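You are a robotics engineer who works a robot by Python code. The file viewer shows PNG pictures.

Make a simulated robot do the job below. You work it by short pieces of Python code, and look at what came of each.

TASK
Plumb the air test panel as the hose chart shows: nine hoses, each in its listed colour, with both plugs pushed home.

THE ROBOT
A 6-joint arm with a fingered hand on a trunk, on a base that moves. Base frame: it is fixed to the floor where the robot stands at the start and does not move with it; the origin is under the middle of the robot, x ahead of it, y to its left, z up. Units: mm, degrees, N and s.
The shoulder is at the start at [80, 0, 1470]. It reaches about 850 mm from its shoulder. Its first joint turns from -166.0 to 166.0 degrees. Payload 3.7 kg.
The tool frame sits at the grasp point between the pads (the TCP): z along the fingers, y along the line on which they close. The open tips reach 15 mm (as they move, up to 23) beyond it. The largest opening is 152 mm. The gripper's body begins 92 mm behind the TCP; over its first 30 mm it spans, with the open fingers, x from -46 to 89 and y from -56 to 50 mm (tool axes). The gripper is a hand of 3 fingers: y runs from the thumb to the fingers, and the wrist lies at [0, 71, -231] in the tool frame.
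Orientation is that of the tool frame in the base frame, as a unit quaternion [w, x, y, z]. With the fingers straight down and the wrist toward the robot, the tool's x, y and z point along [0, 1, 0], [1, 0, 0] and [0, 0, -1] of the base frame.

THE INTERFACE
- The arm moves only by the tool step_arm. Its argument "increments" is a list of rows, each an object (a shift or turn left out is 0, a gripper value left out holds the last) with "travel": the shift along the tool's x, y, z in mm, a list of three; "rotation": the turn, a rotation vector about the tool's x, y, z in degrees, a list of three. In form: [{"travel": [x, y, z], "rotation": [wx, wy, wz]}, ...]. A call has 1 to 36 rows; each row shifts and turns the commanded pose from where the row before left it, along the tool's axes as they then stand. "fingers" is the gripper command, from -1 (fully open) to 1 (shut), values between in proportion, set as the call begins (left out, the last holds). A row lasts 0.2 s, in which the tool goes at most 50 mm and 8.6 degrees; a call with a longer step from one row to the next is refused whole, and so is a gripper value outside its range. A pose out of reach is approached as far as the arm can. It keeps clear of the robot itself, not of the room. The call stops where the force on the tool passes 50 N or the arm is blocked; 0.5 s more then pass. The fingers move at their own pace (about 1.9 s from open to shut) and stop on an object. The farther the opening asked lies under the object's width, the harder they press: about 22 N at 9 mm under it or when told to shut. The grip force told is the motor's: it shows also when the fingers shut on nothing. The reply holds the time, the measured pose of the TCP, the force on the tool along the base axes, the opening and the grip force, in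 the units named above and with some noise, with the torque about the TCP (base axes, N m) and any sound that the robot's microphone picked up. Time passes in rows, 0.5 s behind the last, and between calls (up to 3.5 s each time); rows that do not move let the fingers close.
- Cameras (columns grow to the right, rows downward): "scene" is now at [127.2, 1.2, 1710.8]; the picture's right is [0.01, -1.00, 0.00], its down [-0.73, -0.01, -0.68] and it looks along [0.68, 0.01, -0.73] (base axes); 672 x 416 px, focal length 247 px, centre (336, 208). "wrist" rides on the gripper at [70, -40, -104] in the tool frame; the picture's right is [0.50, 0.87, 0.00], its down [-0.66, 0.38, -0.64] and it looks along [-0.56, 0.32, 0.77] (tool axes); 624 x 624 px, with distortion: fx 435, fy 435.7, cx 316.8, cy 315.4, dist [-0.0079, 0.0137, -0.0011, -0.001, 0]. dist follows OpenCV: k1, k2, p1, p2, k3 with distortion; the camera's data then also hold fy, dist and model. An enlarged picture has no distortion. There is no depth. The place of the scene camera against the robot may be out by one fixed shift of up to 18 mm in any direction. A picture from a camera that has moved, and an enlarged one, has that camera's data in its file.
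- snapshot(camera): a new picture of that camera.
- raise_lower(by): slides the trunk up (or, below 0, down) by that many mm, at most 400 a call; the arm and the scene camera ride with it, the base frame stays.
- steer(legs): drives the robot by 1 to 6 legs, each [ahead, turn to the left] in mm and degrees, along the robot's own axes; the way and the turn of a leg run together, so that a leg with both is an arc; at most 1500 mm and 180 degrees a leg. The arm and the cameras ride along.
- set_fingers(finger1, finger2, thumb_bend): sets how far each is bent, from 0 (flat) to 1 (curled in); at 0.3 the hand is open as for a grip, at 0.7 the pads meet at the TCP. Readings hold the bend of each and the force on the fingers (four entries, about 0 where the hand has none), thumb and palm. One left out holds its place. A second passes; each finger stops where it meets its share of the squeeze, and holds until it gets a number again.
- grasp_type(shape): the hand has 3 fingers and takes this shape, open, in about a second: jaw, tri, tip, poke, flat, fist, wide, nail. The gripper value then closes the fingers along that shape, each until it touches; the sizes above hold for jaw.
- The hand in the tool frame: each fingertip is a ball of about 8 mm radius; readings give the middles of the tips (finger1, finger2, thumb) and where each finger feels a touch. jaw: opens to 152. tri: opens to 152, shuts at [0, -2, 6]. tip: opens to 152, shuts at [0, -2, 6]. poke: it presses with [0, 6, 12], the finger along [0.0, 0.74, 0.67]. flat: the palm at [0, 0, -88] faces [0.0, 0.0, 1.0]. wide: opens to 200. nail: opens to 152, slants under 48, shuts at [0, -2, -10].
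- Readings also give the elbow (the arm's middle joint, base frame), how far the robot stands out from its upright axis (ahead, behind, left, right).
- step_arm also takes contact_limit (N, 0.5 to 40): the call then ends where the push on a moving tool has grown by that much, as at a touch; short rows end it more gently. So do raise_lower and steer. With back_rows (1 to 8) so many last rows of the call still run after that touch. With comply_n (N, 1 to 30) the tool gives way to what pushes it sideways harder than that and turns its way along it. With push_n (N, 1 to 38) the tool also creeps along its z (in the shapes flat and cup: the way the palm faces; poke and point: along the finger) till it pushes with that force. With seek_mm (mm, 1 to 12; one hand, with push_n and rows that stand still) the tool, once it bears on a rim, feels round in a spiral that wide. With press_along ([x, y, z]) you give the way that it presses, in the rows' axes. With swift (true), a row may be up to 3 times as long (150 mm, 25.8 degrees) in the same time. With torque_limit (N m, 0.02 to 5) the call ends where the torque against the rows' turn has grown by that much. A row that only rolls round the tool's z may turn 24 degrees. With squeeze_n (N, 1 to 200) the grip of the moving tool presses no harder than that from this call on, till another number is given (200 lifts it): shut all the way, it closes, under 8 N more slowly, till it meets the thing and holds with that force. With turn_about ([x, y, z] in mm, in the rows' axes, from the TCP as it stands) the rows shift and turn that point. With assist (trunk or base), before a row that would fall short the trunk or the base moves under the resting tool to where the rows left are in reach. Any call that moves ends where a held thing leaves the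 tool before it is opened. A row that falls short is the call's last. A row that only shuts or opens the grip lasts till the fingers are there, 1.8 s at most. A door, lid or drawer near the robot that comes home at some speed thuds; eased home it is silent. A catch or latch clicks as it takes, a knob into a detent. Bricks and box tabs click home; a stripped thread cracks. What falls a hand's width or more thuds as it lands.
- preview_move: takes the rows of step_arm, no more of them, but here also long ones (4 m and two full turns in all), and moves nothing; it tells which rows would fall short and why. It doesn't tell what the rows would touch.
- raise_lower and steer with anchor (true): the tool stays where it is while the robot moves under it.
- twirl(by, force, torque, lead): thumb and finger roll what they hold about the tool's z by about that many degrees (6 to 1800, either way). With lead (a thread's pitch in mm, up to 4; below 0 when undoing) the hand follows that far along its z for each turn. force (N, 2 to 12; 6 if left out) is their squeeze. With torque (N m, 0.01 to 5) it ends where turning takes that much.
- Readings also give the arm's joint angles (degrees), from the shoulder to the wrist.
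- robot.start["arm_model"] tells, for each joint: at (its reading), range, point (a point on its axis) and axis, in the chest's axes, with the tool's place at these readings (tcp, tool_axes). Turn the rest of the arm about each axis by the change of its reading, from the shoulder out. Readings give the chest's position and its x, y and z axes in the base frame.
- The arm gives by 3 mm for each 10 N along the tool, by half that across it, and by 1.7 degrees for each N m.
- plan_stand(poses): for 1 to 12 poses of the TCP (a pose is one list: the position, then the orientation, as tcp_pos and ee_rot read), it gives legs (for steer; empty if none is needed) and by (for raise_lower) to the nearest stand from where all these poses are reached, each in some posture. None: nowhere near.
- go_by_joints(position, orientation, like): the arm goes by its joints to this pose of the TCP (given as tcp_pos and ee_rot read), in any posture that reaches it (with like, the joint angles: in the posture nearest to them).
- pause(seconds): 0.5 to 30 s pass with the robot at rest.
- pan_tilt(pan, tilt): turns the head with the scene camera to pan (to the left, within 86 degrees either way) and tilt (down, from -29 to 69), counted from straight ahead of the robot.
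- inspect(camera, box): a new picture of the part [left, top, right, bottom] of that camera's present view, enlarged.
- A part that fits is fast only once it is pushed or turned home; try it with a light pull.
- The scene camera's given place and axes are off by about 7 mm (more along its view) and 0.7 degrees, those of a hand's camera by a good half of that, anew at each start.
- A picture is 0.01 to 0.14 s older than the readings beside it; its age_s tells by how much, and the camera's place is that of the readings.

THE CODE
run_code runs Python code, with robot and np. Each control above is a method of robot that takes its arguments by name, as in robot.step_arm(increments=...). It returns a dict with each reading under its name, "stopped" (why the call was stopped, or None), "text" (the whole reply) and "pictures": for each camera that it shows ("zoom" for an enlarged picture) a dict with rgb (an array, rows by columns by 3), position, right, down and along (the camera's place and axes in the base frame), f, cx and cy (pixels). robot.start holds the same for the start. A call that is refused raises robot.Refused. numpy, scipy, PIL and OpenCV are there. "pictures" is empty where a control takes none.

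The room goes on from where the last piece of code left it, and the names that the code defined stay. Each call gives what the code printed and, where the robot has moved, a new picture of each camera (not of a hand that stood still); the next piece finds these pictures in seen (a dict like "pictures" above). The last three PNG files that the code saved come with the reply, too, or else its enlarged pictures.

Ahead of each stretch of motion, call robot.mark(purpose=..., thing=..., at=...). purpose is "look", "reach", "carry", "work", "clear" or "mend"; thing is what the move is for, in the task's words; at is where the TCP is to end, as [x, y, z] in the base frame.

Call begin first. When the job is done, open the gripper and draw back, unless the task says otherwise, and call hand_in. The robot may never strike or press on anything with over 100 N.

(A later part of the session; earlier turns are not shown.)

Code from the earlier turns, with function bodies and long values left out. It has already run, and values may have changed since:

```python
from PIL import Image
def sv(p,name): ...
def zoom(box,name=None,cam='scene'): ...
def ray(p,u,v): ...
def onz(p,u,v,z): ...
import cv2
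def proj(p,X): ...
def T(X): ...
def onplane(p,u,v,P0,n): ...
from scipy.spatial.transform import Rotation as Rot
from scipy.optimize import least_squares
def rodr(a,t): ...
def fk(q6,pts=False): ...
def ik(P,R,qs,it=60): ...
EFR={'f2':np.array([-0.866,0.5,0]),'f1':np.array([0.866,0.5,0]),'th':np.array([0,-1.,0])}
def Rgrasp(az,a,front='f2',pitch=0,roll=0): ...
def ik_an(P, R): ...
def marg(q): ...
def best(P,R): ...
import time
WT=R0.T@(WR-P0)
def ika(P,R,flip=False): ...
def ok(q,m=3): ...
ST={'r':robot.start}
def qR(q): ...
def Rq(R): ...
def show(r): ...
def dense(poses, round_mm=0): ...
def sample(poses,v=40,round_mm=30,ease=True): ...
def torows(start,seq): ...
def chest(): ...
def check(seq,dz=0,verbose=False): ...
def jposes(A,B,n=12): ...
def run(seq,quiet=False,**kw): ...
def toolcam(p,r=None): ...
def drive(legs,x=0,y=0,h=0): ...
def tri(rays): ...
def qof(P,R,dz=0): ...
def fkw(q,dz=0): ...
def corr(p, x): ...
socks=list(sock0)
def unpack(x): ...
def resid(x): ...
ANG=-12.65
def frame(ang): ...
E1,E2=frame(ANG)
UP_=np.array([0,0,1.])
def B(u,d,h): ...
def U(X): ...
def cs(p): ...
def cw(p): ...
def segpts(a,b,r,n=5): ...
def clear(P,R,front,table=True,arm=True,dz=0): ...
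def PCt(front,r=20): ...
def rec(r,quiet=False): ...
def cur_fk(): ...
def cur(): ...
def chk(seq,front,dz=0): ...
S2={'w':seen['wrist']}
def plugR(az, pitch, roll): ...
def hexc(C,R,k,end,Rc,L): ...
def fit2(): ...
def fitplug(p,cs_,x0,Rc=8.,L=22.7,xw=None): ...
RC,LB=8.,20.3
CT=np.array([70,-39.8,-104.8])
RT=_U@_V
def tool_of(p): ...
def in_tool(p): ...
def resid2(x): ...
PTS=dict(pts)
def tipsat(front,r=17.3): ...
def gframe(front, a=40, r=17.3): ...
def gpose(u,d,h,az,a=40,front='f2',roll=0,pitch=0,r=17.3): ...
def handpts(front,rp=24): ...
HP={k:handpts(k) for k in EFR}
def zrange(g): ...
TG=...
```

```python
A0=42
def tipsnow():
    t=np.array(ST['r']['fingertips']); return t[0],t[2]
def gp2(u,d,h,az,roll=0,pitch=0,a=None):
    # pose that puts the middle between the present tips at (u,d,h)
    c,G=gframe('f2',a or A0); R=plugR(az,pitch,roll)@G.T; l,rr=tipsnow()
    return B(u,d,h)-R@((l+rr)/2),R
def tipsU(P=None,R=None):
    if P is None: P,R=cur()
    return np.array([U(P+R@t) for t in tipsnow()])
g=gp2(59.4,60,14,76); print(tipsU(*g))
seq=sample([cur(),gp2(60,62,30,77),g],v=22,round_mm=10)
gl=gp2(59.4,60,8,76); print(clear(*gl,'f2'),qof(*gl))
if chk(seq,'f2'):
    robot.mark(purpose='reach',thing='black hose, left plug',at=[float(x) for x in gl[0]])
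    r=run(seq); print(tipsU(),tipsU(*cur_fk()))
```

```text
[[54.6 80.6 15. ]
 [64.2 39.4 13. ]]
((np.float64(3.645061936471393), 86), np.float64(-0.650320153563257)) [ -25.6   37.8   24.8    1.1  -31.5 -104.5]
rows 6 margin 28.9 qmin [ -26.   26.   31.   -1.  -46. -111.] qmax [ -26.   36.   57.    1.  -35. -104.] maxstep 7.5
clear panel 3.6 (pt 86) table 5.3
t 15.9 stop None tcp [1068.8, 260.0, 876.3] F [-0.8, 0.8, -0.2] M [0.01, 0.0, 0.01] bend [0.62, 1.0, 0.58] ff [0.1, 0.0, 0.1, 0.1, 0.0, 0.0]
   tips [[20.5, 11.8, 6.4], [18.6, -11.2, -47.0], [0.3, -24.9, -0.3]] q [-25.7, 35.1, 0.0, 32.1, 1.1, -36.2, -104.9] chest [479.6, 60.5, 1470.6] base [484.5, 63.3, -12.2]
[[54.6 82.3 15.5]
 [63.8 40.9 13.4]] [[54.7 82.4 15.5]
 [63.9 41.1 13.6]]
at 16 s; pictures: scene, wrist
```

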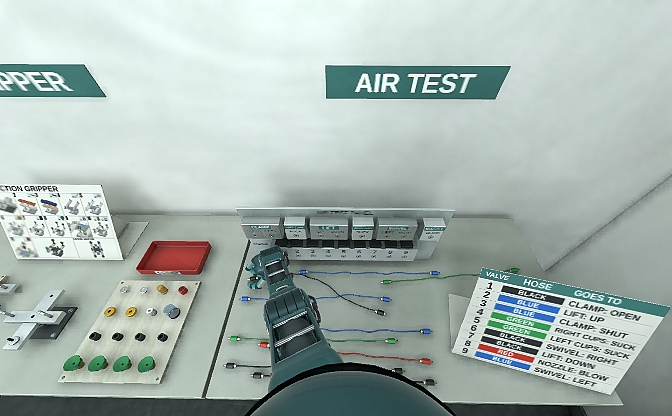

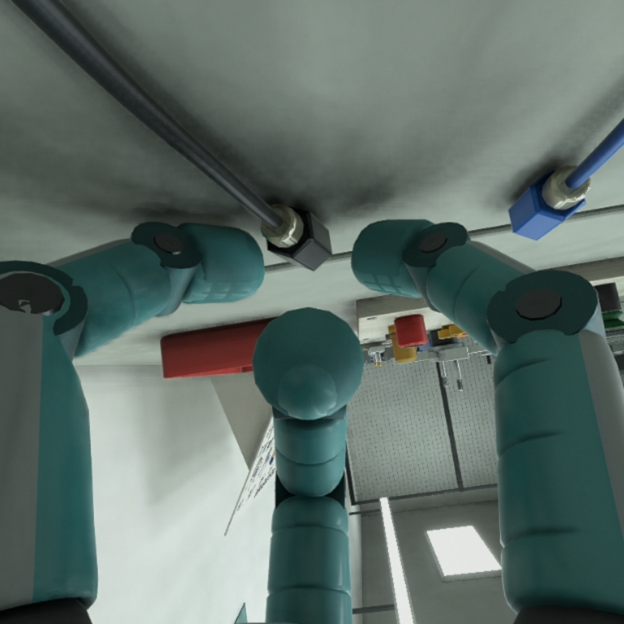

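```python
from scipy.ndimage import gaussian_filter, map_coordinates
def seg_dist(o,X,a,b):
    # least distance between sight lines o->X (n,3) and segment a-b; also whether it lies in front of X
    d1=X-o; d2=b-a; r=o-a
    A=(d1*d1).sum(1); e=d2@d2; f=d2@r; c=d1@r; bb=d1@d2
    den=A*e-bb*bb; s=np.clip((bb*f-c*e)/np.maximum(den,1e-9),0,1)
    t=np.clip((bb*s+f)/max(e,1e-9),0,1); s=np.clip((bb*t-c)/A,0,1)
    return np.linalg.norm(o+s[:,None]*d1-(a+t[:,None]*d2),axis=1)
def hexedges(C,R,o,occ=(),n=9):
    out=[]
    fn=[R@np.array([0,np.cos(np.radians(60*k+30)),np.sin(np.radians(60*k+30))]) for k in range(6)]
    fv=[(o-(C+fn[k]*RC*.866))@fn[k]>0 for k in range(6)]
    ev={e:(o-(C+R[:,0]*e*LB/2))@(R[:,0]*e)>0 for e in(-1,1)}
    loc=lambda k,e:np.array([e*LB/2,RC*np.cos(np.radians(60*k)),RC*np.sin(np.radians(60*k))])
    ts=np.linspace(.12,.88,n)
    for k in range(6):
        a,b=fv[k-1],fv[k]
        if a or b: out+=[(loc(k,-1)+(loc(k,1)-loc(k,-1))*t,np.array([1.,0,0]),a!=b) for t in ts]
        for e in(-1,1):
            a,b=fv[k],ev[e]
            dv=loc(k+1,e)-loc(k,e)
            if a or b: out+=[(loc(k,e)+dv*t,dv/np.linalg.norm(dv),a!=b) for t in ts]
    Lc=np.array([x[0] for x in out]);D=np.array([x[1] for x in out]);sil=np.array([x[2] for x in out])
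    X=C+Lc@R.T; keep=np.ones(len(X),bool)
    # nut and pin as cylinders along the axis
    ol=R.T@(o-C)
    for x0,x1,rad in((-17.8,-10.3,6.0),(10.3,19,3.0)):
        for xx in np.linspace(x0,x1,9):
            t=(xx-ol[0])/(Lc[:,0]-ol[0]+1e-9); Y=ol+t[:,None]*(Lc-ol)
            keep&=~((t>0)&(t<1)&(np.hypot(Y[:,1],Y[:,2])<rad))
    for a,b,rad in occ: keep&=seg_dist(o,X,a,b)>rad
    return Lc[keep],D[keep],sil[keep]
def efit(q,C,R,occ=(),prior=None,rng=(26,16,10,6,4,3),draw=None):
    # q: corrected camera; prior(C,R)->residuals
    im=q['rgb'].astype(float); im=np.log(im+25); o=np.array(q['position'])
    for it,rg in enumerate(rng):
        g=np.stack([gaussian_filter(im[...,c],1.2 if rg<8 else 2) for c in range(3)])
        Lc,D,sil=hexedges(C,R,o,occ)
        uv=proj(q,C+Lc@R.T); t=proj(q,C+(Lc+.1*D)@R.T)-uv; t/=np.linalg.norm(t,axis=1)[:,None]; nn=np.c_[-t[:,1],t[:,0]]
        ss=np.arange(-rg,rg+.1,.5); G=0
        for tt in(-3,0,3):
            Pn=uv[:,None,:]+ss[None,:,None]*nn[:,None,:]+tt*t[:,None,:]
            V=np.stack([map_coordinates(g[c],[Pn[...,1],Pn[...,0]],order=1,mode='nearest') for c in range(3)])
            G=G+np.gradient(V,axis=2)
        G=np.sqrt((G**2).sum(0))*np.exp(-.5*(ss/rg)**2)
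        j=G.argmax(1); tgt=uv+ss[j][:,None]*nn; st=G.max(1)
        w=np.where(sil,1,.4)*np.minimum(1,st/np.median(st))*((j>0)&(j<len(ss)-1))*((uv>3)&(uv<q['rgb'].shape[1]-3)).all(1)
        def res(x):
            C1=C+x[:3];R1=R@Rot.from_rotvec(np.radians(x[3:])).as_matrix()
            e=((proj(q,C1+Lc@R1.T)-tgt)*nn).sum(1); s=max(1.2,rg/4)
            e=w*np.sign(e)*s*np.sqrt(np.log1p((e/s)**2))/2
            return np.r_[e,prior(C1,R1) if prior else [],x[:3]/8,x[3:]/15]
        x=least_squares(res,np.zeros(6)).x; C=C+x[:3];R=R@Rot.from_rotvec(np.radians(x[3:])).as_matrix()
    e=((proj(q,C+Lc@R.T)-tgt)*nn).sum(1); inl=float(np.mean((np.abs(e[sil])<1.5)&(w[sil]>0)))
    if draw:
        I=np.ascontiguousarray(q['rgb']).copy(); I=(255*(I/255.)**.7).astype(np.uint8)
        for p_,s_ in zip(proj(q,C+Lc@R.T),sil): cv2.circle(I,(int(round(p_[0])),int(round(p_[1]))),2,(255,255,0) if s_ else (255,0,255),-1)
        for p_ in proj(q,np.array([C+R[:,0]*x for x in(-17,0,18.5)])): cv2.drawMarker(I,(int(p_[0]),int(p_[1])),(255,60,0),cv2.MARKER_CROSS,14,2)
        Image.fromarray(I).save(draw)
    return C,R,inl
def angs(R):
    a=Rot.from_matrix(R).as_euler('ZYX',degrees=True); return np.array([a[0]-ANG,-a[1],a[2]])
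def wzoom(X,size=104):
    p=robot.snapshot(camera='wrist')['pictures']['wrist']; uv=proj(cw(p),X); h=size/2
    u=float(np.clip(uv[0],h,624-h));v=float(np.clip(uv[1],h,624-h))
    return zoom([int(u-h),int(v-h),int(u-h)+size,int(v-h)+size],cam='wrist')
def fingocc(P,R):
    t=np.array(ST['r']['fingertips']); out=[]
    for tip,e in((t[0],EFR['f1']),(t[2],EFR['th'])):
        out.append((P+R@tip,P+R@tip,8.8)); out.append((P+R@(tip+e*3+[0,0,-6]),P+R@(tip+e*14+[0,0,-28]),10.3))
    out.append((P+R@(t[1]+EFR['f2']*5),P+R@(t[1]+EFR['f2']*28+[0,0,12]),11))
    return out
def on_table(y,name='fit.png',hs=1.0,search=True):
    C=B(y[0],y[1],8); p=wzoom(C); q=cw(p); occ=fingocc(*tool_of(p))
    pr=lambda C,R:[(U(C)[2]-8)/hs,angs(R)[1]/1.5,((angs(R)[2]%60)-30)/6]
    best=None
    starts=[(0,0,0)]+([(a,b,c) for a in(-4,0,4) for b in(-3,0,3) for c in(-12,0,12) if (a,b,c)!=(0,0,0)] if search else [])
    for a,b,c in starts:
        R=plugR(y[2]+c,0,30); out=efit(q,C+R[:,0]*a+R[:,1]*b,R,occ,pr)
        if best is None or out[2]>best[2]: best=out
        if best[2]>.8: break
    C,R,inl=efit(q,best[0],best[1],occ,pr,rng=(4,3),draw=name)
    print('plug',U(C),angs(R),'inliers %.2f'%inl)
    return C,R,p
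t0=time.time(); C,R,p=on_table([55.6,58.7,101.4],hs=3); print(time.time()-t0, tipsU(*tool_of(p)))
```

```text
plug [55.5 57.3  8.4] [100.9  -0.3  30. ] inliers 0.96
4.3487513065338135 [[52.9 80.7 15.1]
 [62.1 39.3 13.1]]
at 16 s; pictures: fit.png
```

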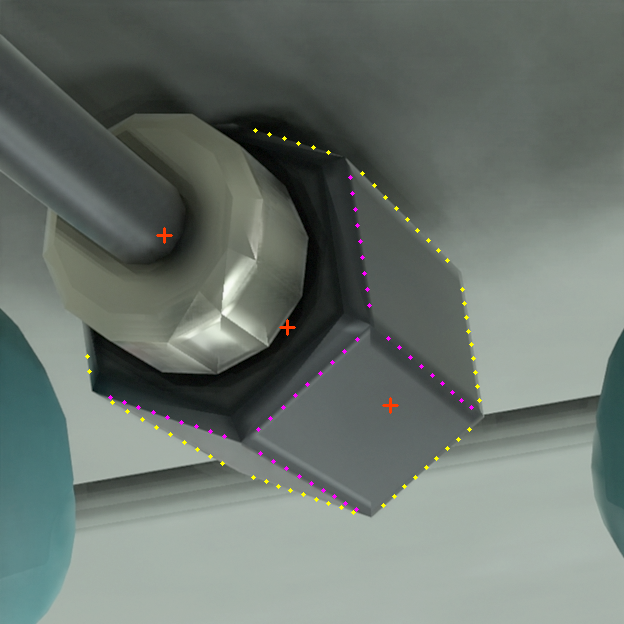

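```python
def cur():
    r=ST['r']; P=np.array(r['tcp_pos'],float); Pf,Rf=cur_fk()
    return 0.4*P+0.6*Pf, Rot.from_matrix([qR(r['ee_rot']),Rf]).mean().as_matrix()
def attach(p):
    P,R=cur(); q=dict(p); q['position']=P+R@CT; q['right'],q['down'],q['along']=(R@RT).T; return q
_zoom=zoom
def wzoom(X,size=104):
    p=attach(S2['w']); uv=proj(cw(p),X); h=size/2
    u=float(np.clip(uv[0],h,624-h));v=float(np.clip(uv[1],h,624-h))
    return attach(zoom([int(u-h),int(v-h),int(u-h)+size,int(v-h)+size],cam='wrist'))
def shift(v,n=1,**kw):
    # v in panel axes (u,d,h), split in n rows
    P,R=cur(); w=R.T@(E1*v[0]-E2*v[1]+UP_*v[2])/n
    return rec(robot.step_arm(increments=[{'travel':[float(x) for x in w]}]*n,**kw))
r=shift((0,0,-8.4),12,contact_limit=2.5); print(r['text'][:200]); print(tipsU())
```

```text
t 18.8 stop stopped in row 12: the force on the tool changed by as much as was asked; the commanded pose now lies on the row's line, as far along as the tool got tcp [1069.5, 259.6, 869.7] F [1.3, 0.5, 0.6] M [-0.02, 0.03, 0.01] bend [0.62, 1.0, 0.57] ff [0.5, 0.0, 0.0, 0.0, 0.0, 0.0]
   tips [[21.6, 12.0, 5.7], [18.6, -11.2, -47.0], [-0.1, -24.6, -3.2]] q [-25.7, 37.9, 0.0, 24.6, 1.1, -31.5, -105.0] chest [479.5, 60.5, 1470.5] base [484.5, 63.3, -12.2]
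   ! touch: [[22.1, 7.1, 16.0], -, -]
time_s: 18.8
tcp_pos: [1069.5, 259.6, 869.7]
ee_rot: [0.174, -0.306, 0.879, 0.323]
ft_force: [1.3, 0.5, 0.6]
moment: [-0.02, 0.03, 0.01]
finger_gap: 27.8
finger_force: 0.2
shape: fingers
bend: [0.62, 
[[55.7 82.4  8.6]
 [65.6 40.   9.1]]
at 19 s; pictures: scene, wrist
```

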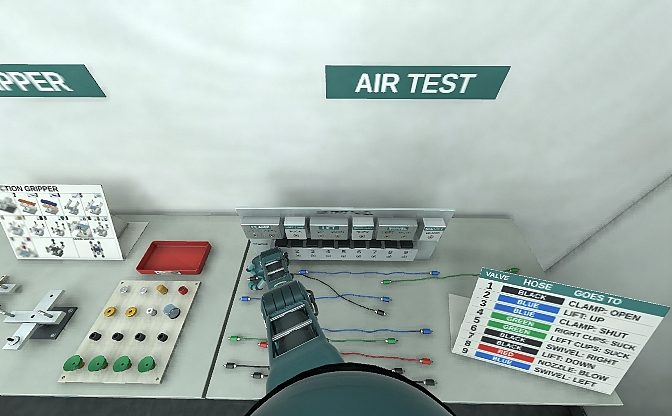

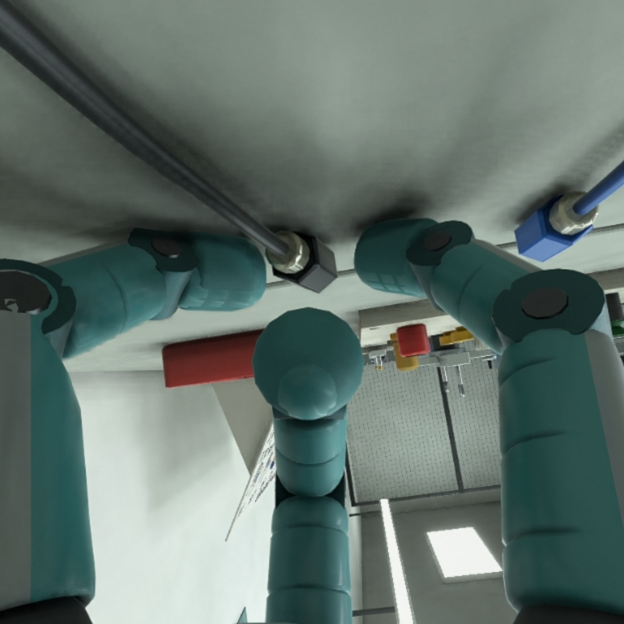

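```python
ZT=852.0
P,R=cur()
def dU(v): return E1*v[0]-E2*v[1]+UP_*v[2]
seq=[(P+dU(v),R) for v in ((0,0.5,1.8),(-0.3,3,2.4),(-0.8,6,2.4),(-1.2,8.5,2.4))]
robot.mark(purpose='reach',thing='black hose, left plug (swing it into line)',at=[float(x) for x in seq[-1][0]])
r=run(seq); print(tipsU())
C,R,p=on_table([56,62,88],hs=2)
```

```text
t 20.1 stop None tcp [1061.3, 262.2, 870.9] F [0.7, -0.4, -0.1] M [0.01, 0.01, 0.03] bend [0.62, 1.0, 0.58] ff [0.0, 0.1, 0.1, 0.0, 0.1, 0.0]
   tips [[19.9, 11.7, 5.6], [18.6, -11.2, -47.0], [0.5, -24.1, -1.3]] q [-26.2, 33.6, 0.0, 33.9, 0.5, -36.5, -104.0] chest [479.4, 60.5, 1470.6] base [484.5, 63.3, -12.2]
[[54.4 89.2 10.8]
 [63.8 49.   9.1]]
plug [56.2 64.6  8.3] [102.3  -0.2  30.9] inliers 0.78
at 20 s; pictures: scene, wrist, fit.png
```

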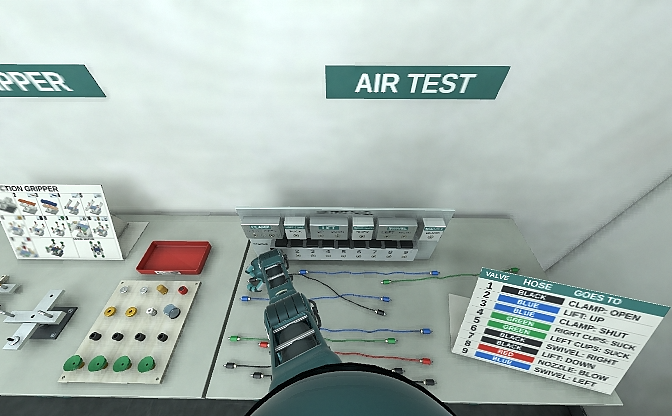

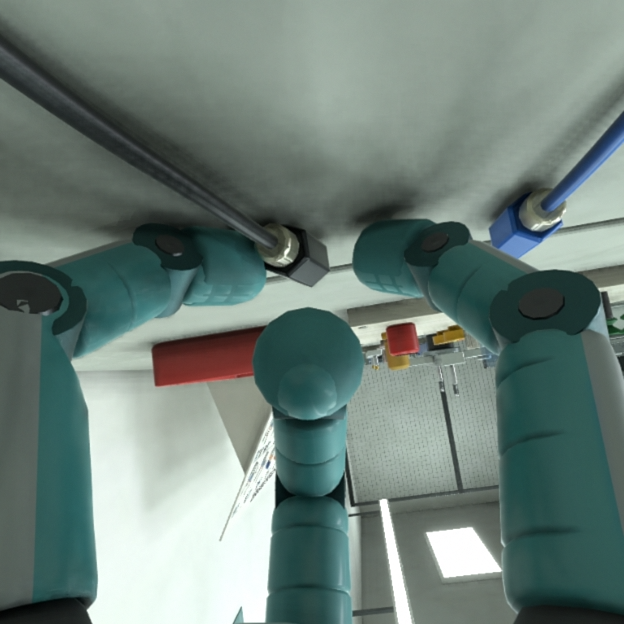

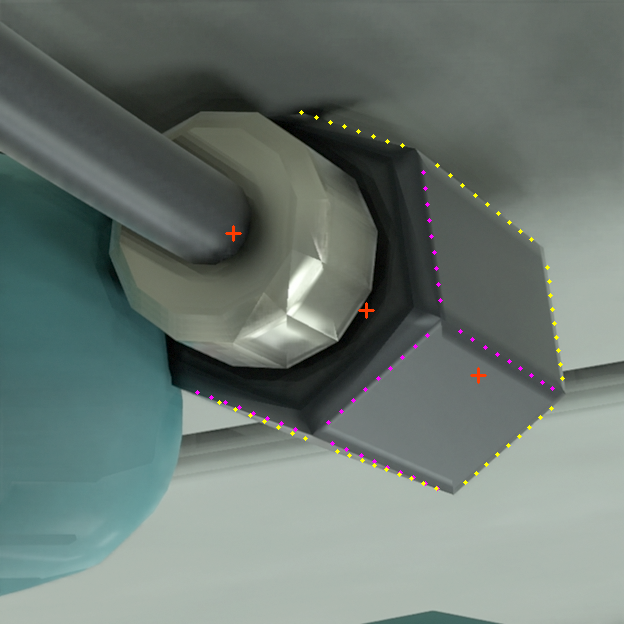

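```python
p=zoom([235,225,325,300],'h.png')
q=cs(p); P,R=cur(); I=np.ascontiguousarray(p['rgb']).copy()
for s_ in HP['f2'][39:99]:
    X=P+R@s_[:3]; uv=proj(q,X); rr=s_[3]*q['f']/((X-q['position'])@q['along']); cv2.circle(I,(int(uv[0]),int(uv[1])),int(rr),(255,255,0),1)
Image.fromarray(I).save('h2.png')
for az in (76,80,84,88,92):
    g=gpose(58,65,10.5,az,a=42); print(az,clear(*g,'f2'),qof(*g))
for a in (30,35,50):
    g=gpose(58,65,10.5,92,a=a); print(a,clear(*g,'f2'),qof(*g))
```

```text
76 ((np.float64(8.831745331463935), 86), np.float64(-0.6152475787077947)) [ -25.7   34.7   31.1    0.9  -34.8 -104.1]
80 ((np.float64(2.621403728115638), 87), np.float64(-0.6152475787077947)) [ -25.    38.6   23.2    5.8  -31.  -112.5]
84 ((np.float64(-3.4192764787342185), 87), np.float64(-0.6152475787077947)) None
88 ((np.float64(-9.1704719433842), 87), np.float64(-0.6152475787077947)) None
92 ((np.float64(-13.42960531545748), 87), np.float64(-0.6152475787077947)) None
30 ((np.float64(-6.957248285580512), 93), np.float64(-0.19314221517811347)) None
35 ((np.float64(-12.15245349224142), 88), np.float64(-0.3845092244055195)) None
50 ((np.float64(-15.060449849080214), 87), np.float64(-0.8219126218215251)) None
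at 20 s; pictures: h.png, h2.png
```

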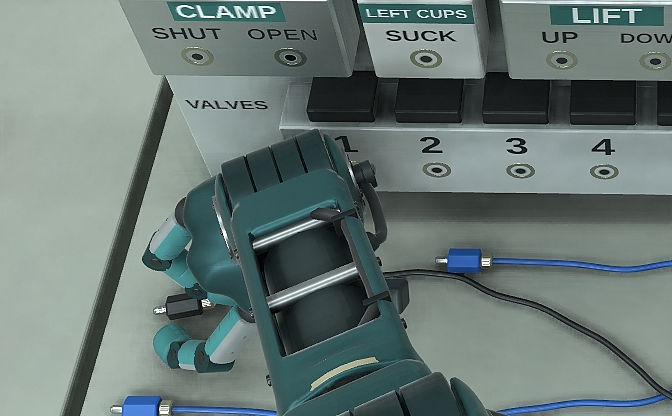

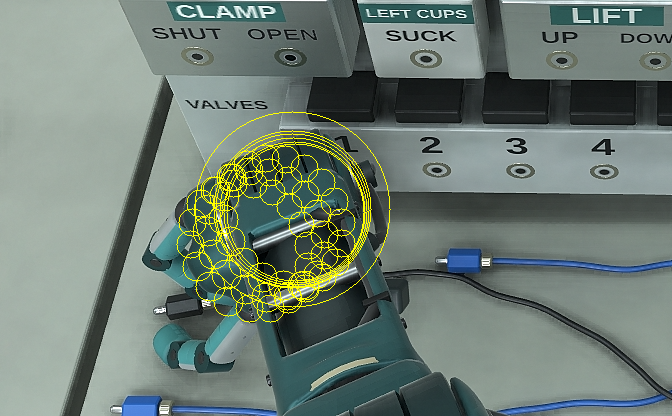

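```python
def gth(u,d,h,az,a=None):
    c,G=gframe('f2',a or A0); R=plugR(az,0,0)@G.T
    return B(u,d,h)-R@np.array([0.3,-24.6,-0.5]),R
way=[gth(67.5,54,9.6,78),gth(68,64,9.6,84),gth(68,74,9.6,92)]
for g in way: print(clear(*g,'f2'),qof(*g),tipsU(*g))
seq=sample([cur()]+way,v=14,round_mm=8)
if chk(seq,'f2'):
    robot.mark(purpose='reach',thing='black hose, left plug (slide it clear of the valve block)',at=[float(x) for x in seq[-1][0]])
    r=run(seq); print(tipsU())
    C,R,p=on_table([56,88,95],hs=2)
```

```text
((np.float64(15.219116883799416), 87), np.float64(1.666372905290018)) [ -25.6   31.6   37.9    2.7  -38.4 -107.3] [[59.6 94.9 12.2]
 [68.  54.5 10.3]]
((np.float64(16.657567716525023), 87), np.float64(1.666372905290018)) [ -24.7   31.5   38.1    8.2  -39.1 -117.5] [[ 64.4 105.5  12.2]
 [ 68.5  64.4  10.3]]
((np.float64(15.911207465372172), 87), np.float64(1.666372905290018)) [ -23.7   33.2   34.8   15.4  -39.3 -131.1] [[ 70.2 115.6  12.2]
 [ 68.6  74.3  10.3]]
rows 8 margin 32.8 qmin [ -26.   31.   35.    2.  -39. -131.] qmax [ -24.   33.   38.   15.  -38. -106.] maxstep 4.2
clear panel 14.0 (pt 87) table 1.2
t 22.2 stop None tcp [1031.4, 258.5, 873.3] F [0.3, -0.1, -0.1] M [0.01, 0.0, 0.0] bend [0.62, 1.0, 0.58] ff [0.0, 0.0, 0.0, 0.0, 0.2, 0.0]
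   tips [[19.9, 11.7, 5.6], [18.6, -11.2, -47.0], [0.5, -24.1, -1.3]] q [-23.9, 32.6, 0.0, 36.1, 14.6, -40.0, -129.6] chest [479.6, 60.5, 1470.6] base [484.5, 63.3, -12.2]
[[ 69.4 116.4  12.7]
 [ 68.2  75.2  10.8]]
plug [52.7 93.1  7.6] [83.7  0.2 32.5] inliers 0.74
at 22 s; pictures: scene, wrist, fit.png
```

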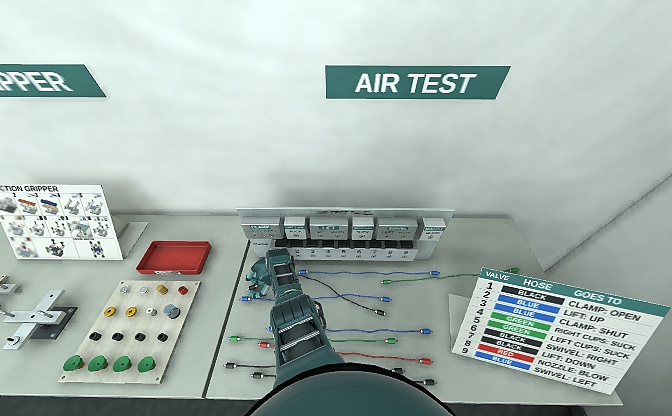

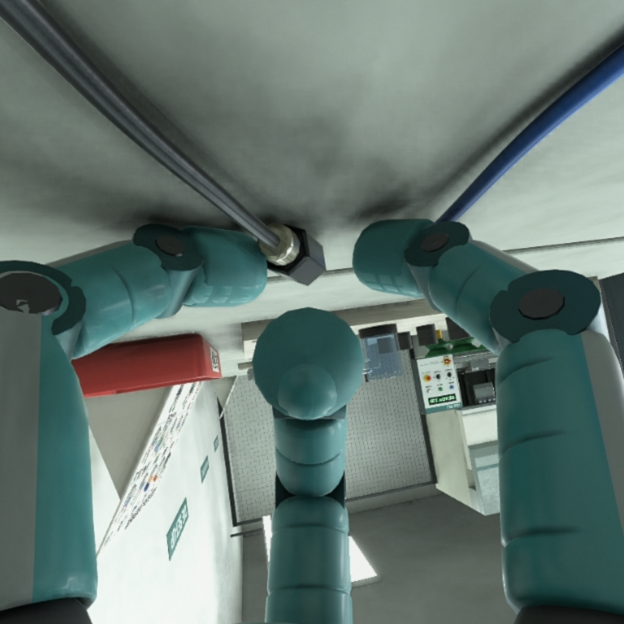

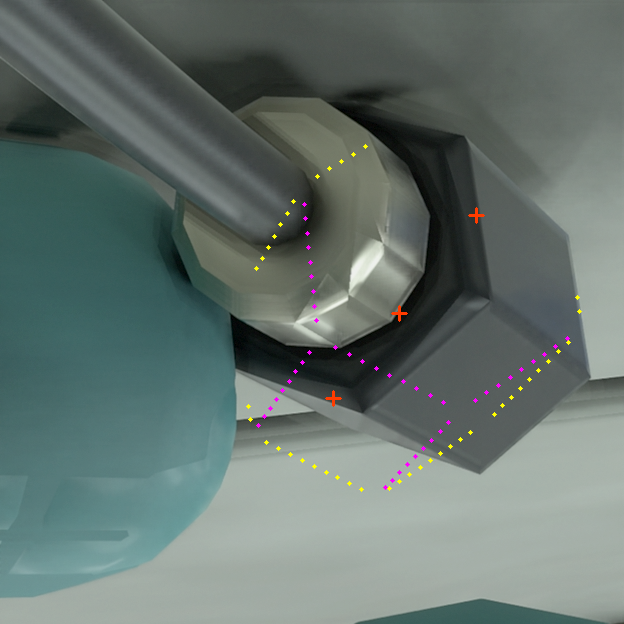

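```python
def gradmaps(q,sg=3):
    im=np.log(q['rgb'].astype(float)+25)
    gx=np.stack([gaussian_filter(im[...,c],sg,order=(0,1)) for c in range(3)],-1); gy=np.stack([gaussian_filter(im[...,c],sg,order=(1,0)) for c in range(3)],-1)
    return gx,gy
def coarse(q,cands,offs,occ,top=4,sg=3.5):
    gx,gy=gradmaps(q,sg); o=np.array(q['position']); res=[]; N=gx.shape[0]
    for C,R in cands:
        Lc,D,sil=hexedges(C,R,o,occ,n=5); X=C+Lc@R.T
        uv=proj(q,X); t=proj(q,X+.1*D@R.T)-uv; t/=np.linalg.norm(t,axis=1)[:,None]; nn=np.c_[-t[:,1],t[:,0]]
        XX=(X[None]+offs[:,None]).reshape(-1,3); UV=np.rint(proj(q,XX)).astype(int).reshape(len(offs),-1,2)
        ins=((UV>=0)&(UV<N)).all(-1); UV=np.clip(UV,0,N-1)
        a=gx[UV[...,1],UV[...,0]];b=gy[UV[...,1],UV[...,0]]
        gn=np.linalg.norm(a*nn[None,:,0,None]+b*nn[None,:,1,None],axis=-1); gt=np.linalg.norm(a*t[None,:,0,None]+b*t[None,:,1,None],axis=-1)
        sc=(np.tanh(np.maximum(gn-2*gt,0)/0.03)*ins*np.where(sil,1,.6)).sum(1)/(np.where(sil,1,.6).sum()+8)
        j=sc.argmax(); res.append((sc[j],C+offs[j],R))
    res.sort(key=lambda x:-x[0]); return res[:top]
def fitbest(q,res,occ,pr,name):
    best=None
    for sc,C,R in res:
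        C,R,inl=efit(q,C,R,occ,pr,rng=(10,6,4))
        s2=coarse(q,[(C,R)],np.zeros((1,3)),occ,sg=1.5)[0][0]
        if best is None or s2>best[0]: best=(s2,C,R)
    C,R,inl=efit(q,best[1],best[2],occ,pr,rng=(4,3),draw=name)
    return C,R,inl,best[0]
def on_table(y,name='fit.png',hs=1.0,span=9,daz=24,p=None,rolls=(30,)):
    C=B(y[0],y[1],8); p=p or wzoom(C); q=cw(p); occ=fingocc(*tool_of(p))
    pr=lambda C,R:[(U(C)[2]-8)/hs,angs(R)[1]/2.5]
    v=C-q['position']; v[2]=0; v/=np.linalg.norm(v); l=np.cross(UP_,v)
    offs=np.array([v*a+l*b for a in np.arange(-span*1.3,span*1.3+.1,.8) for b in np.arange(-span,span+.1,.35)])
    res=coarse(q,[(C,plugR(y[2]+c,0,ro)) for c in np.arange(-daz,daz+1,3) for ro in rolls],offs,occ)
    C,R,inl,sc=fitbest(q,res,occ,pr,name)
    print('plug',U(C),angs(R),'inliers %.2f score %.2f'%(inl,sc))
    return C,R,p
t0=time.time(); C,R,p=on_table([56,88,100],hs=2); print(time.time()-t0)
y=np.r_[U(C),angs(R)]
for az in (y[3],y[3]-6,y[3]-10):
    g=gpose(y[0]+3,y[1]-1,10.5,az,a=42); print(az,clear(*g,'f2'),zrange(g),qof(*g),qof(*g,-40))
```

```text
plug [62.  92.1  9. ] [113.8  -0.3  29.9] inliers 0.86 score 0.70
2.988903760910034
113.78560885237285 ((np.float64(-15.3981782600938), 93), np.float64(-0.6152475787077947)) (-250, -60) None None
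107.78560885237285 ((np.float64(-7.588746316869333), 93), np.float64(-0.6152475787077947)) (-250, -40) None [ -22.2   41.3   27.8   25.2  -46.  -152.8]
103.78560885237285 ((np.float64(-2.677019509954107), 88), np.float64(-0.6152475787077947)) (-250, -30) None [ -22.4   37.1   36.2   21.5  -48.4 -145.5]
at 22 s; pictures: fit.png
```

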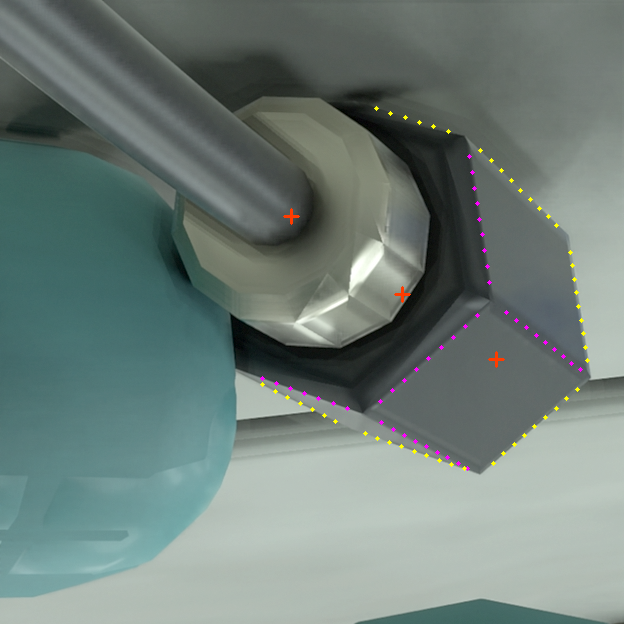

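```python
yA=y.copy()
def fl(az): a=np.radians(az); return np.array([-np.sin(a),-np.cos(a),0]),np.array([-np.cos(a),np.sin(a),0])
f_,l_=fl(yA[3]); tgt=yA[:3]-3.3*f_
for az in (98,100,102):
    g=gpose(tgt[0],tgt[1],11.2,az,a=42); print(az,clear(*g,'f2',dz=-22),qof(*g,-22),tipsU(*g))
robot.mark(purpose='reach',thing='black hose, left plug',at=[float(x) for x in g[0]])
r=rec(robot.raise_lower(by=-22,anchor=True)); print(tipsU())
```

```text
98 ((np.float64(3.6240595695255706), 87), np.float64(0.0847524212922508)) [ -22.9   35.6   35.1   19.   -43.8 -139. ] [[ 70.9 110.3  10.6]
 [ 65.   69.4   8.7]]
100 ((np.float64(1.3111660924007538), 87), np.float64(0.0847524212922508)) [ -22.7   37.5   31.4   20.9  -42.8 -142.7] [[ 71.6 110.1  10.6]
 [ 64.2  69.5   8.7]]
102 ((np.float64(-0.7718676010790659), 88), np.float64(0.0847524212922508)) [ -22.5   39.8   26.6   23.2  -41.2 -146.9] [[ 72.3 109.8  10.6]
 [ 63.5  69.5   8.7]]
t 23.3 stop None tcp [1030.9, 258.3, 873.1] F [-0.3, -0.5, 0.5] M [0.02, 0.0, 0.03] bend [0.62, 1.0, 0.58] ff [0.0, 0.0, 0.0, 0.0, 0.0, 0.0]
   tips [[19.9, 11.7, 5.6], [18.6, -11.2, -47.0], [0.5, -24.1, -1.3]] q [-23.9, 29.3, 0.0, 47.2, 12.7, -47.6, -126.9] chest [479.7, 60.7, 1449.2] base [484.5, 63.3, -12.2]
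[[ 69.5 116.9  12.3]
 [ 68.3  75.7  10.3]]
at 23 s; pictures: scene, wrist
```

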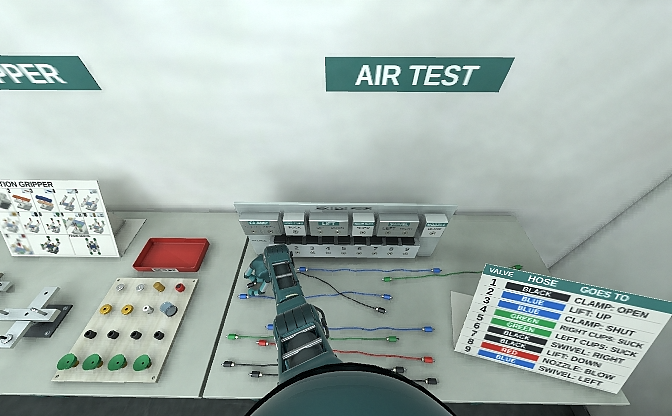

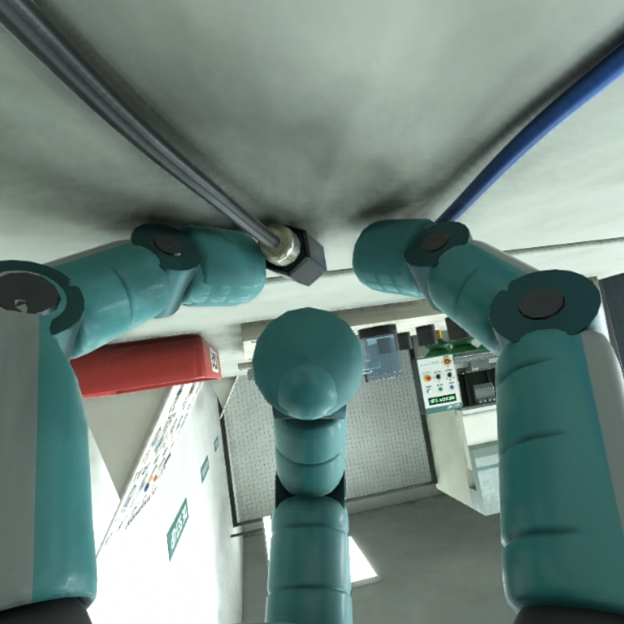

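```python
g=gpose(tgt[0],tgt[1],11.4,100,a=42)
seq=sample([cur(),g],v=16)
chk(seq,'f2')
robot.mark(purpose='reach',thing='black hose, left plug',at=[float(x) for x in g[0]])
r=run(seq,contact_limit=6); print(tipsU())
C,R,p=on_table([62,92,112],hs=1,span=5,daz=12)
def ingrip(C,R):
    P,Rt=cur(); c,G=gframe('f2',A0); Cg=G.T@(Rt.T@(C-P)-c); Rg=G.T@Rt.T@R
    a=Rot.from_matrix(Rg).as_euler('ZYX',degrees=True)
    tl=[R.T@(P+Rt@t-C) for t in tipsnow()]
    print('in grip: centre',Cg,'yaw %.1f pitch %.1f roll %.1f'%(a[0],-a[1],a[2]),' tips along axis',[round(float(t[0]),1) for t in tl],'radial',[round(float(np.hypot(t[1],t[2])),1) for t in tl])
ingrip(C,R)
```

```text
rows 5 margin 29.2 qmin [ -24.   30.   31.   14.  -47. -143.] qmax [ -23.   37.   46.   21.  -43. -129.] maxstep 4.9
clear panel 1.3 (pt 87) table 0.3
t 24.8 stop None tcp [1037.3, 258.8, 870.6] F [0.4, -0.7, -1.0] M [-0.06, 0.01, -0.01] bend [0.62, 1.0, 0.58] ff [0.0, 0.0, 0.1, 0.0, 0.0, 0.0]
   tips [[19.9, 11.7, 5.6], [18.6, -11.2, -47.0], [-0.6, -23.8, -0.4]] q [-22.7, 37.9, 0.0, 30.3, 21.6, -42.0, -143.7] chest [479.7, 60.6, 1449.2] base [484.5, 63.3, -12.2]
[[ 71.1 109.3  10.3]
 [ 62.1  68.8   8.7]]
plug [61.  93.4  8.2] [115.2  -0.2  29.8] inliers 0.92 score 0.79
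in grip: centre [ 4.   2.7 -2.8] yaw 14.9 pitch -0.2 roll 30.1  tips along axis [-2.4, -11.4] radial [18.8, 21.7]
at 25 s; pictures: scene, wrist, fit.png
```

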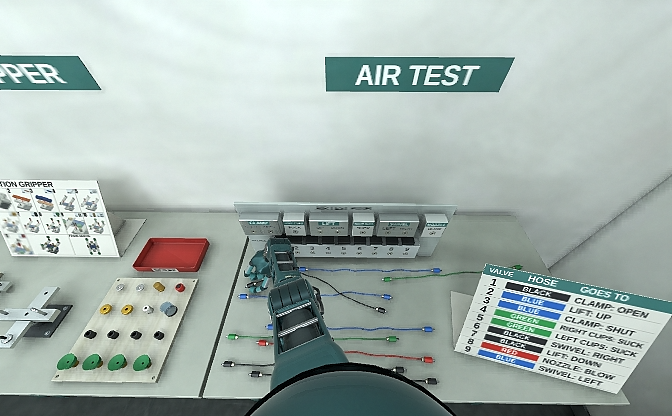

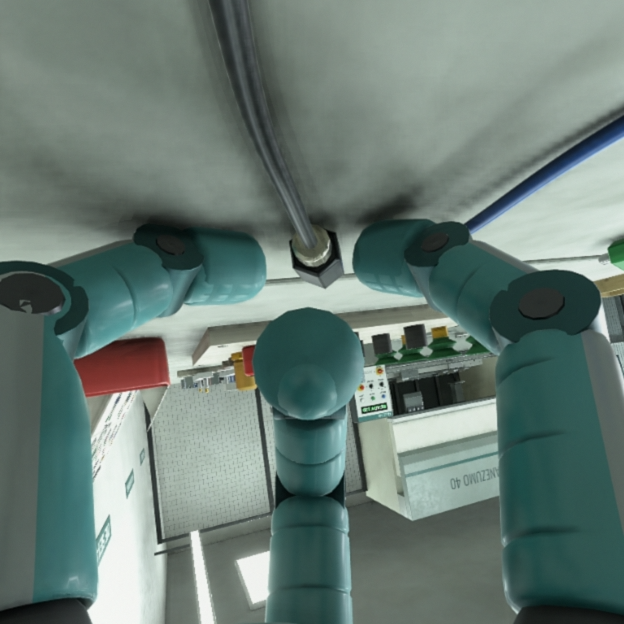

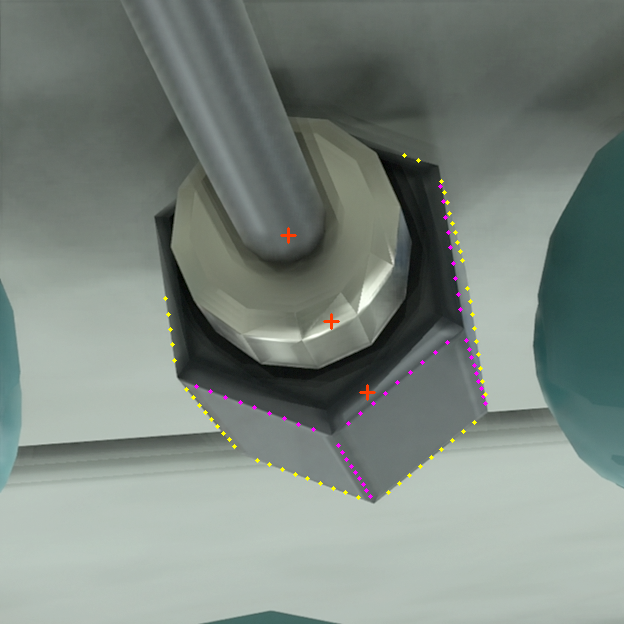

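```python
robot.mark(purpose='reach',thing='black hose, left plug (pinch)',at=[float(x) for x in cur()[0]])
r=rec(robot.set_fingers(finger1=0.72,thumb_bend=0.68)); print(r['finger_force'],r['finger_gap'],tipsU())
C,R,p=on_table([61,91,108],hs=3,span=6,daz=15); ingrip(C,R)
```

```text
t 26.0 stop None tcp [1037.4, 258.8, 872.5] F [1.6, 0.8, 2.5] M [-0.04, 0.06, 0.0] bend [0.61, 1.0, 0.71] ff [17.1, 0.0, 0.0, 0.0, 14.5, 0.0]
   tips [[19.7, 11.8, 9.9], [18.6, -11.2, -47.0], [-0.6, -3.5, 1.6]] q [-22.6, 37.9, 0.0, 30.5, 21.5, -42.1, -143.5] chest [479.4, 60.5, 1449.3] base [484.5, 63.3, -12.2]
   ! touch: [[17.2, 7.6, 12.1], -, [5.2, 0.4, 9.5]]
16.4 11.3 [[ 68.6 109.8   8.7]
 [ 59.2  86.6  18.1]]
plug [56.8 94.1  7. ] [122.8  -0.8  37.7] inliers 0.67 score 0.31
in grip: centre [ 8.7  3.5 -5.5] yaw 22.5 pitch -0.8 roll 38.1  tips along axis [-1.4, -6.3] radial [19.6, 12.1]
at 26 s; pictures: scene, wrist, fit.png
```

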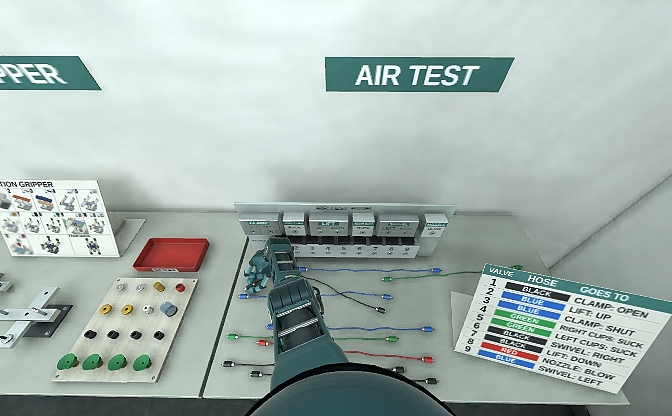

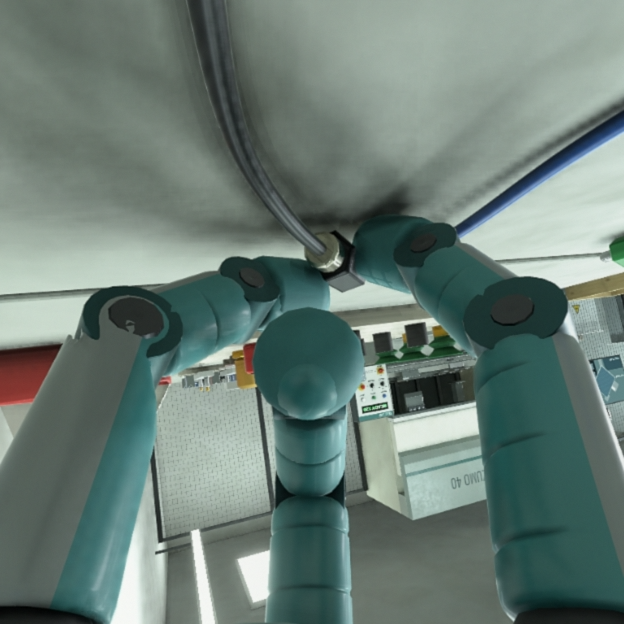

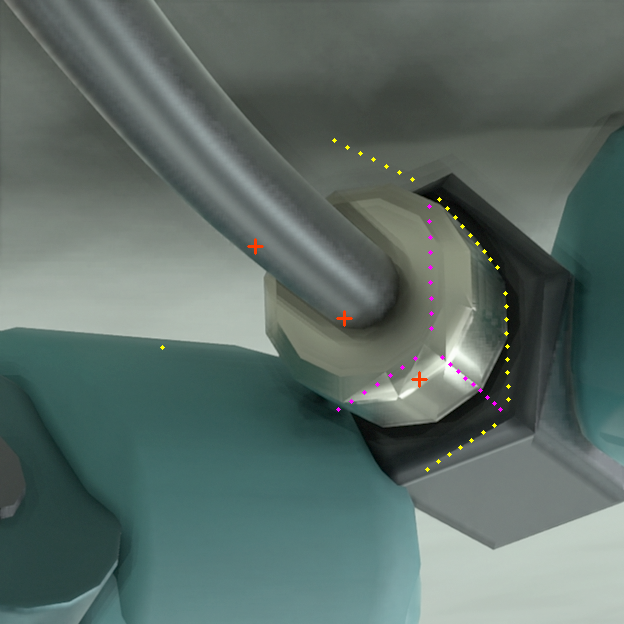

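```python
P,Rt=cur(); t=np.array(ST['r']['fingertips']); mid=P+Rt@((t[0]+t[2])/2)
p=wzoom(mid); sv(p,'g.png'); Pg=p
p2=zoom([235,250,291,300],'s.png')
```

```text
at 26 s; pictures: g.png, s.png
```

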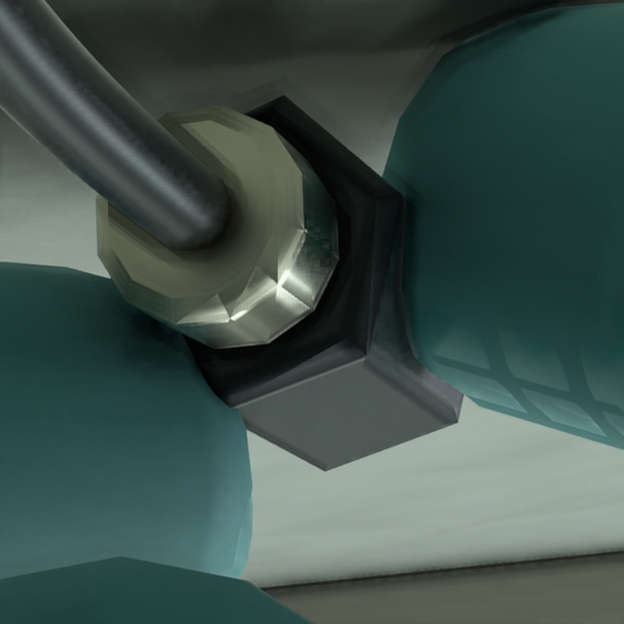

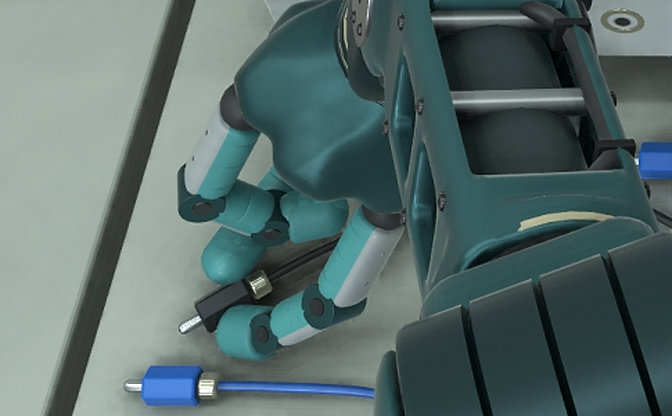

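```python
y,e=fitplug(Pg,[(5,-1,282,96),(0,-1,405,196),(1,-1,364,355),(2,-1,228,405),(1,1,458,422),(2,1,326,470)],[60,97,11,120,0,-15],RC,LB); print(y,e)
C=B(*y[:3]);R=plugR(*y[3:]); ingrip(C,R)
P,Rt=cur()
print([R.T@(P+Rt@t-C) for t in tipsnow()]); print([R.T@(P+Rt@np.array(t)-C) for t in ([17.2,7.6,12.1],[5.2,0.4,9.5])])
q=cs(p2); print(U(onz(q,180,330,ZT+11)),U(onz(q,268,281,ZT+11)))
```

```text
[ 57.6 100.9  10.7 126.6   2.   -9.5] 3.3922302548777874
in grip: centre [ 9.1 10.3 -1.7] yaw 26.3 pitch 2.0 roll -9.2  tips along axis [-3.6, -9.6] radial [13.9, 13.0]
[array([-3.6, 13.9,  0.4]), array([ -9.6, -11.6,   5.8])]
[array([-3.7,  9.4, -2.6]), array([-4.6, -4.6, -0.2])]
[ 42.9 112.   11. ] [74.8 89.9 11. ]
at 26 s; pictures: none, as the robot has not moved
```

```python
HELD={}
def set_held(C,R):
    P,Rt=cur(); HELD['c']=Rt.T@(C-P); HELD['R']=Rt.T@R
def set_up(C,R):
    # reference 'up' of the plug in the hand (for zero roll)
    P,Rt=cur(); HELD['up']=Rt.T@UP_
def ppose(u,d,h,az=0,pitch=0,roll=0):
    f=HELD['R'][:,0]; n=HELD['up']-f*(f@HELD['up']); n/=np.linalg.norm(n); G=np.array([f,np.cross(n,f),n]).T
    R=plugR(az,pitch,roll)@G.T
    return B(u,d,h)-R@HELD['c'],R
def plug_now():
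    P,Rt=cur(); return P+Rt@HELD['c'],Rt@HELD['R']
C=B(58.5,100.5,10.7);R=plugR(125.5,1.5,-10); set_held(C,R); set_up(C,R)
for ro in (0,-10,10,20):
  for d in (10,55): g=ppose(168,d,77,roll=ro); print(ro,d,clear(*g,'f2'),qof(*g))
```

```text
0 10 ((np.float64(7.788310205758307), 13), np.float64(68.33845796350329)) [ -34.9   31.3   59.   -29.2 -101.4    3.3]
0 55 ((np.float64(52.78831020575831), 13), np.float64(68.33845796350329)) [ -38.3   23.7   72.1  -29.3 -107.8    3.7]
-10 10 ((np.float64(7.788310205758307), 13), np.float64(67.00178471353479)) [ -38.3   37.8   43.8  -36.  -101.2    8.3]
-10 55 ((np.float64(52.78831020575831), 13), np.float64(67.00178471353479)) [ -41.8   28.8   60.3  -36.1 -109.4    6.6]
10 10 ((np.float64(7.78831020575808), 13), np.float64(64.20289286215541)) [-30.9  26.7  68.7 -21.2 -99.5   0.3]
10 55 ((np.float64(52.788310205758194), 13), np.float64(64.20289286215541)) [ -34.1   19.4   80.5  -21.3 -104.9    1.6]
20 10 ((np.float64(7.78831020575808), 13), np.float64(60.21308543373743)) [-26.5  23.   75.  -12.3 -96.4  -2.3]
20 55 ((np.float64(52.788310205758194), 13), np.float64(60.21308543373743)) [ -29.4   15.8   86.2  -12.6 -100.9   -0.3]
at 26 s; pictures: none, as the robot has not moved
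```

```python
way=[cur(),ppose(60,108,50,120),ppose(110,120,80,65),ppose(168,60,77,0)]
seq=sample(way,v=32,round_mm=30)
if chk(seq,'f2'):
    robot.mark(purpose='carry',thing='black hose plug to valve 1',at=[float(x) for x in seq[-1][0]])
    r=run(seq)
    C,R=plug_now(); print(U(C),angs(R))
    Pg=wzoom(C); sv(Pg,'g.png')
```

```text
rows 24 margin 6.6 qmin [ -39.    7.   43.  -32. -108. -137.] qmax [-23.  33.  97.  17. -49.   4.] maxstep 14.9
clear panel 4.9 (pt 87) table 13.8
t 31.1 stop None tcp [1032.3, 142.9, 937.1] F [0.2, -0.4, -0.1] M [-0.01, 0.0, 0.01] bend [0.61, 1.0, 0.7] ff [11.1, 0.1, 0.1, 0.0, 11.2, 0.0]
   tips [[19.7, 11.8, 9.9], [18.6, -11.2, -47.0], [0.0, -3.1, -0.2]] q [-38.9, 22.8, 0.0, 73.0, -29.4, -108.2, 4.0] chest [479.8, 60.8, 1449.2] base [484.5, 63.3, -12.2]
   ! touch: [[16.2, 8.6, 9.7], -, [4.7, -0.3, 8.4]]
[167.1  61.5  74.8] [  0.1  -0.1 -10.2]
at 31 s; pictures: scene, wrist, g.png
```

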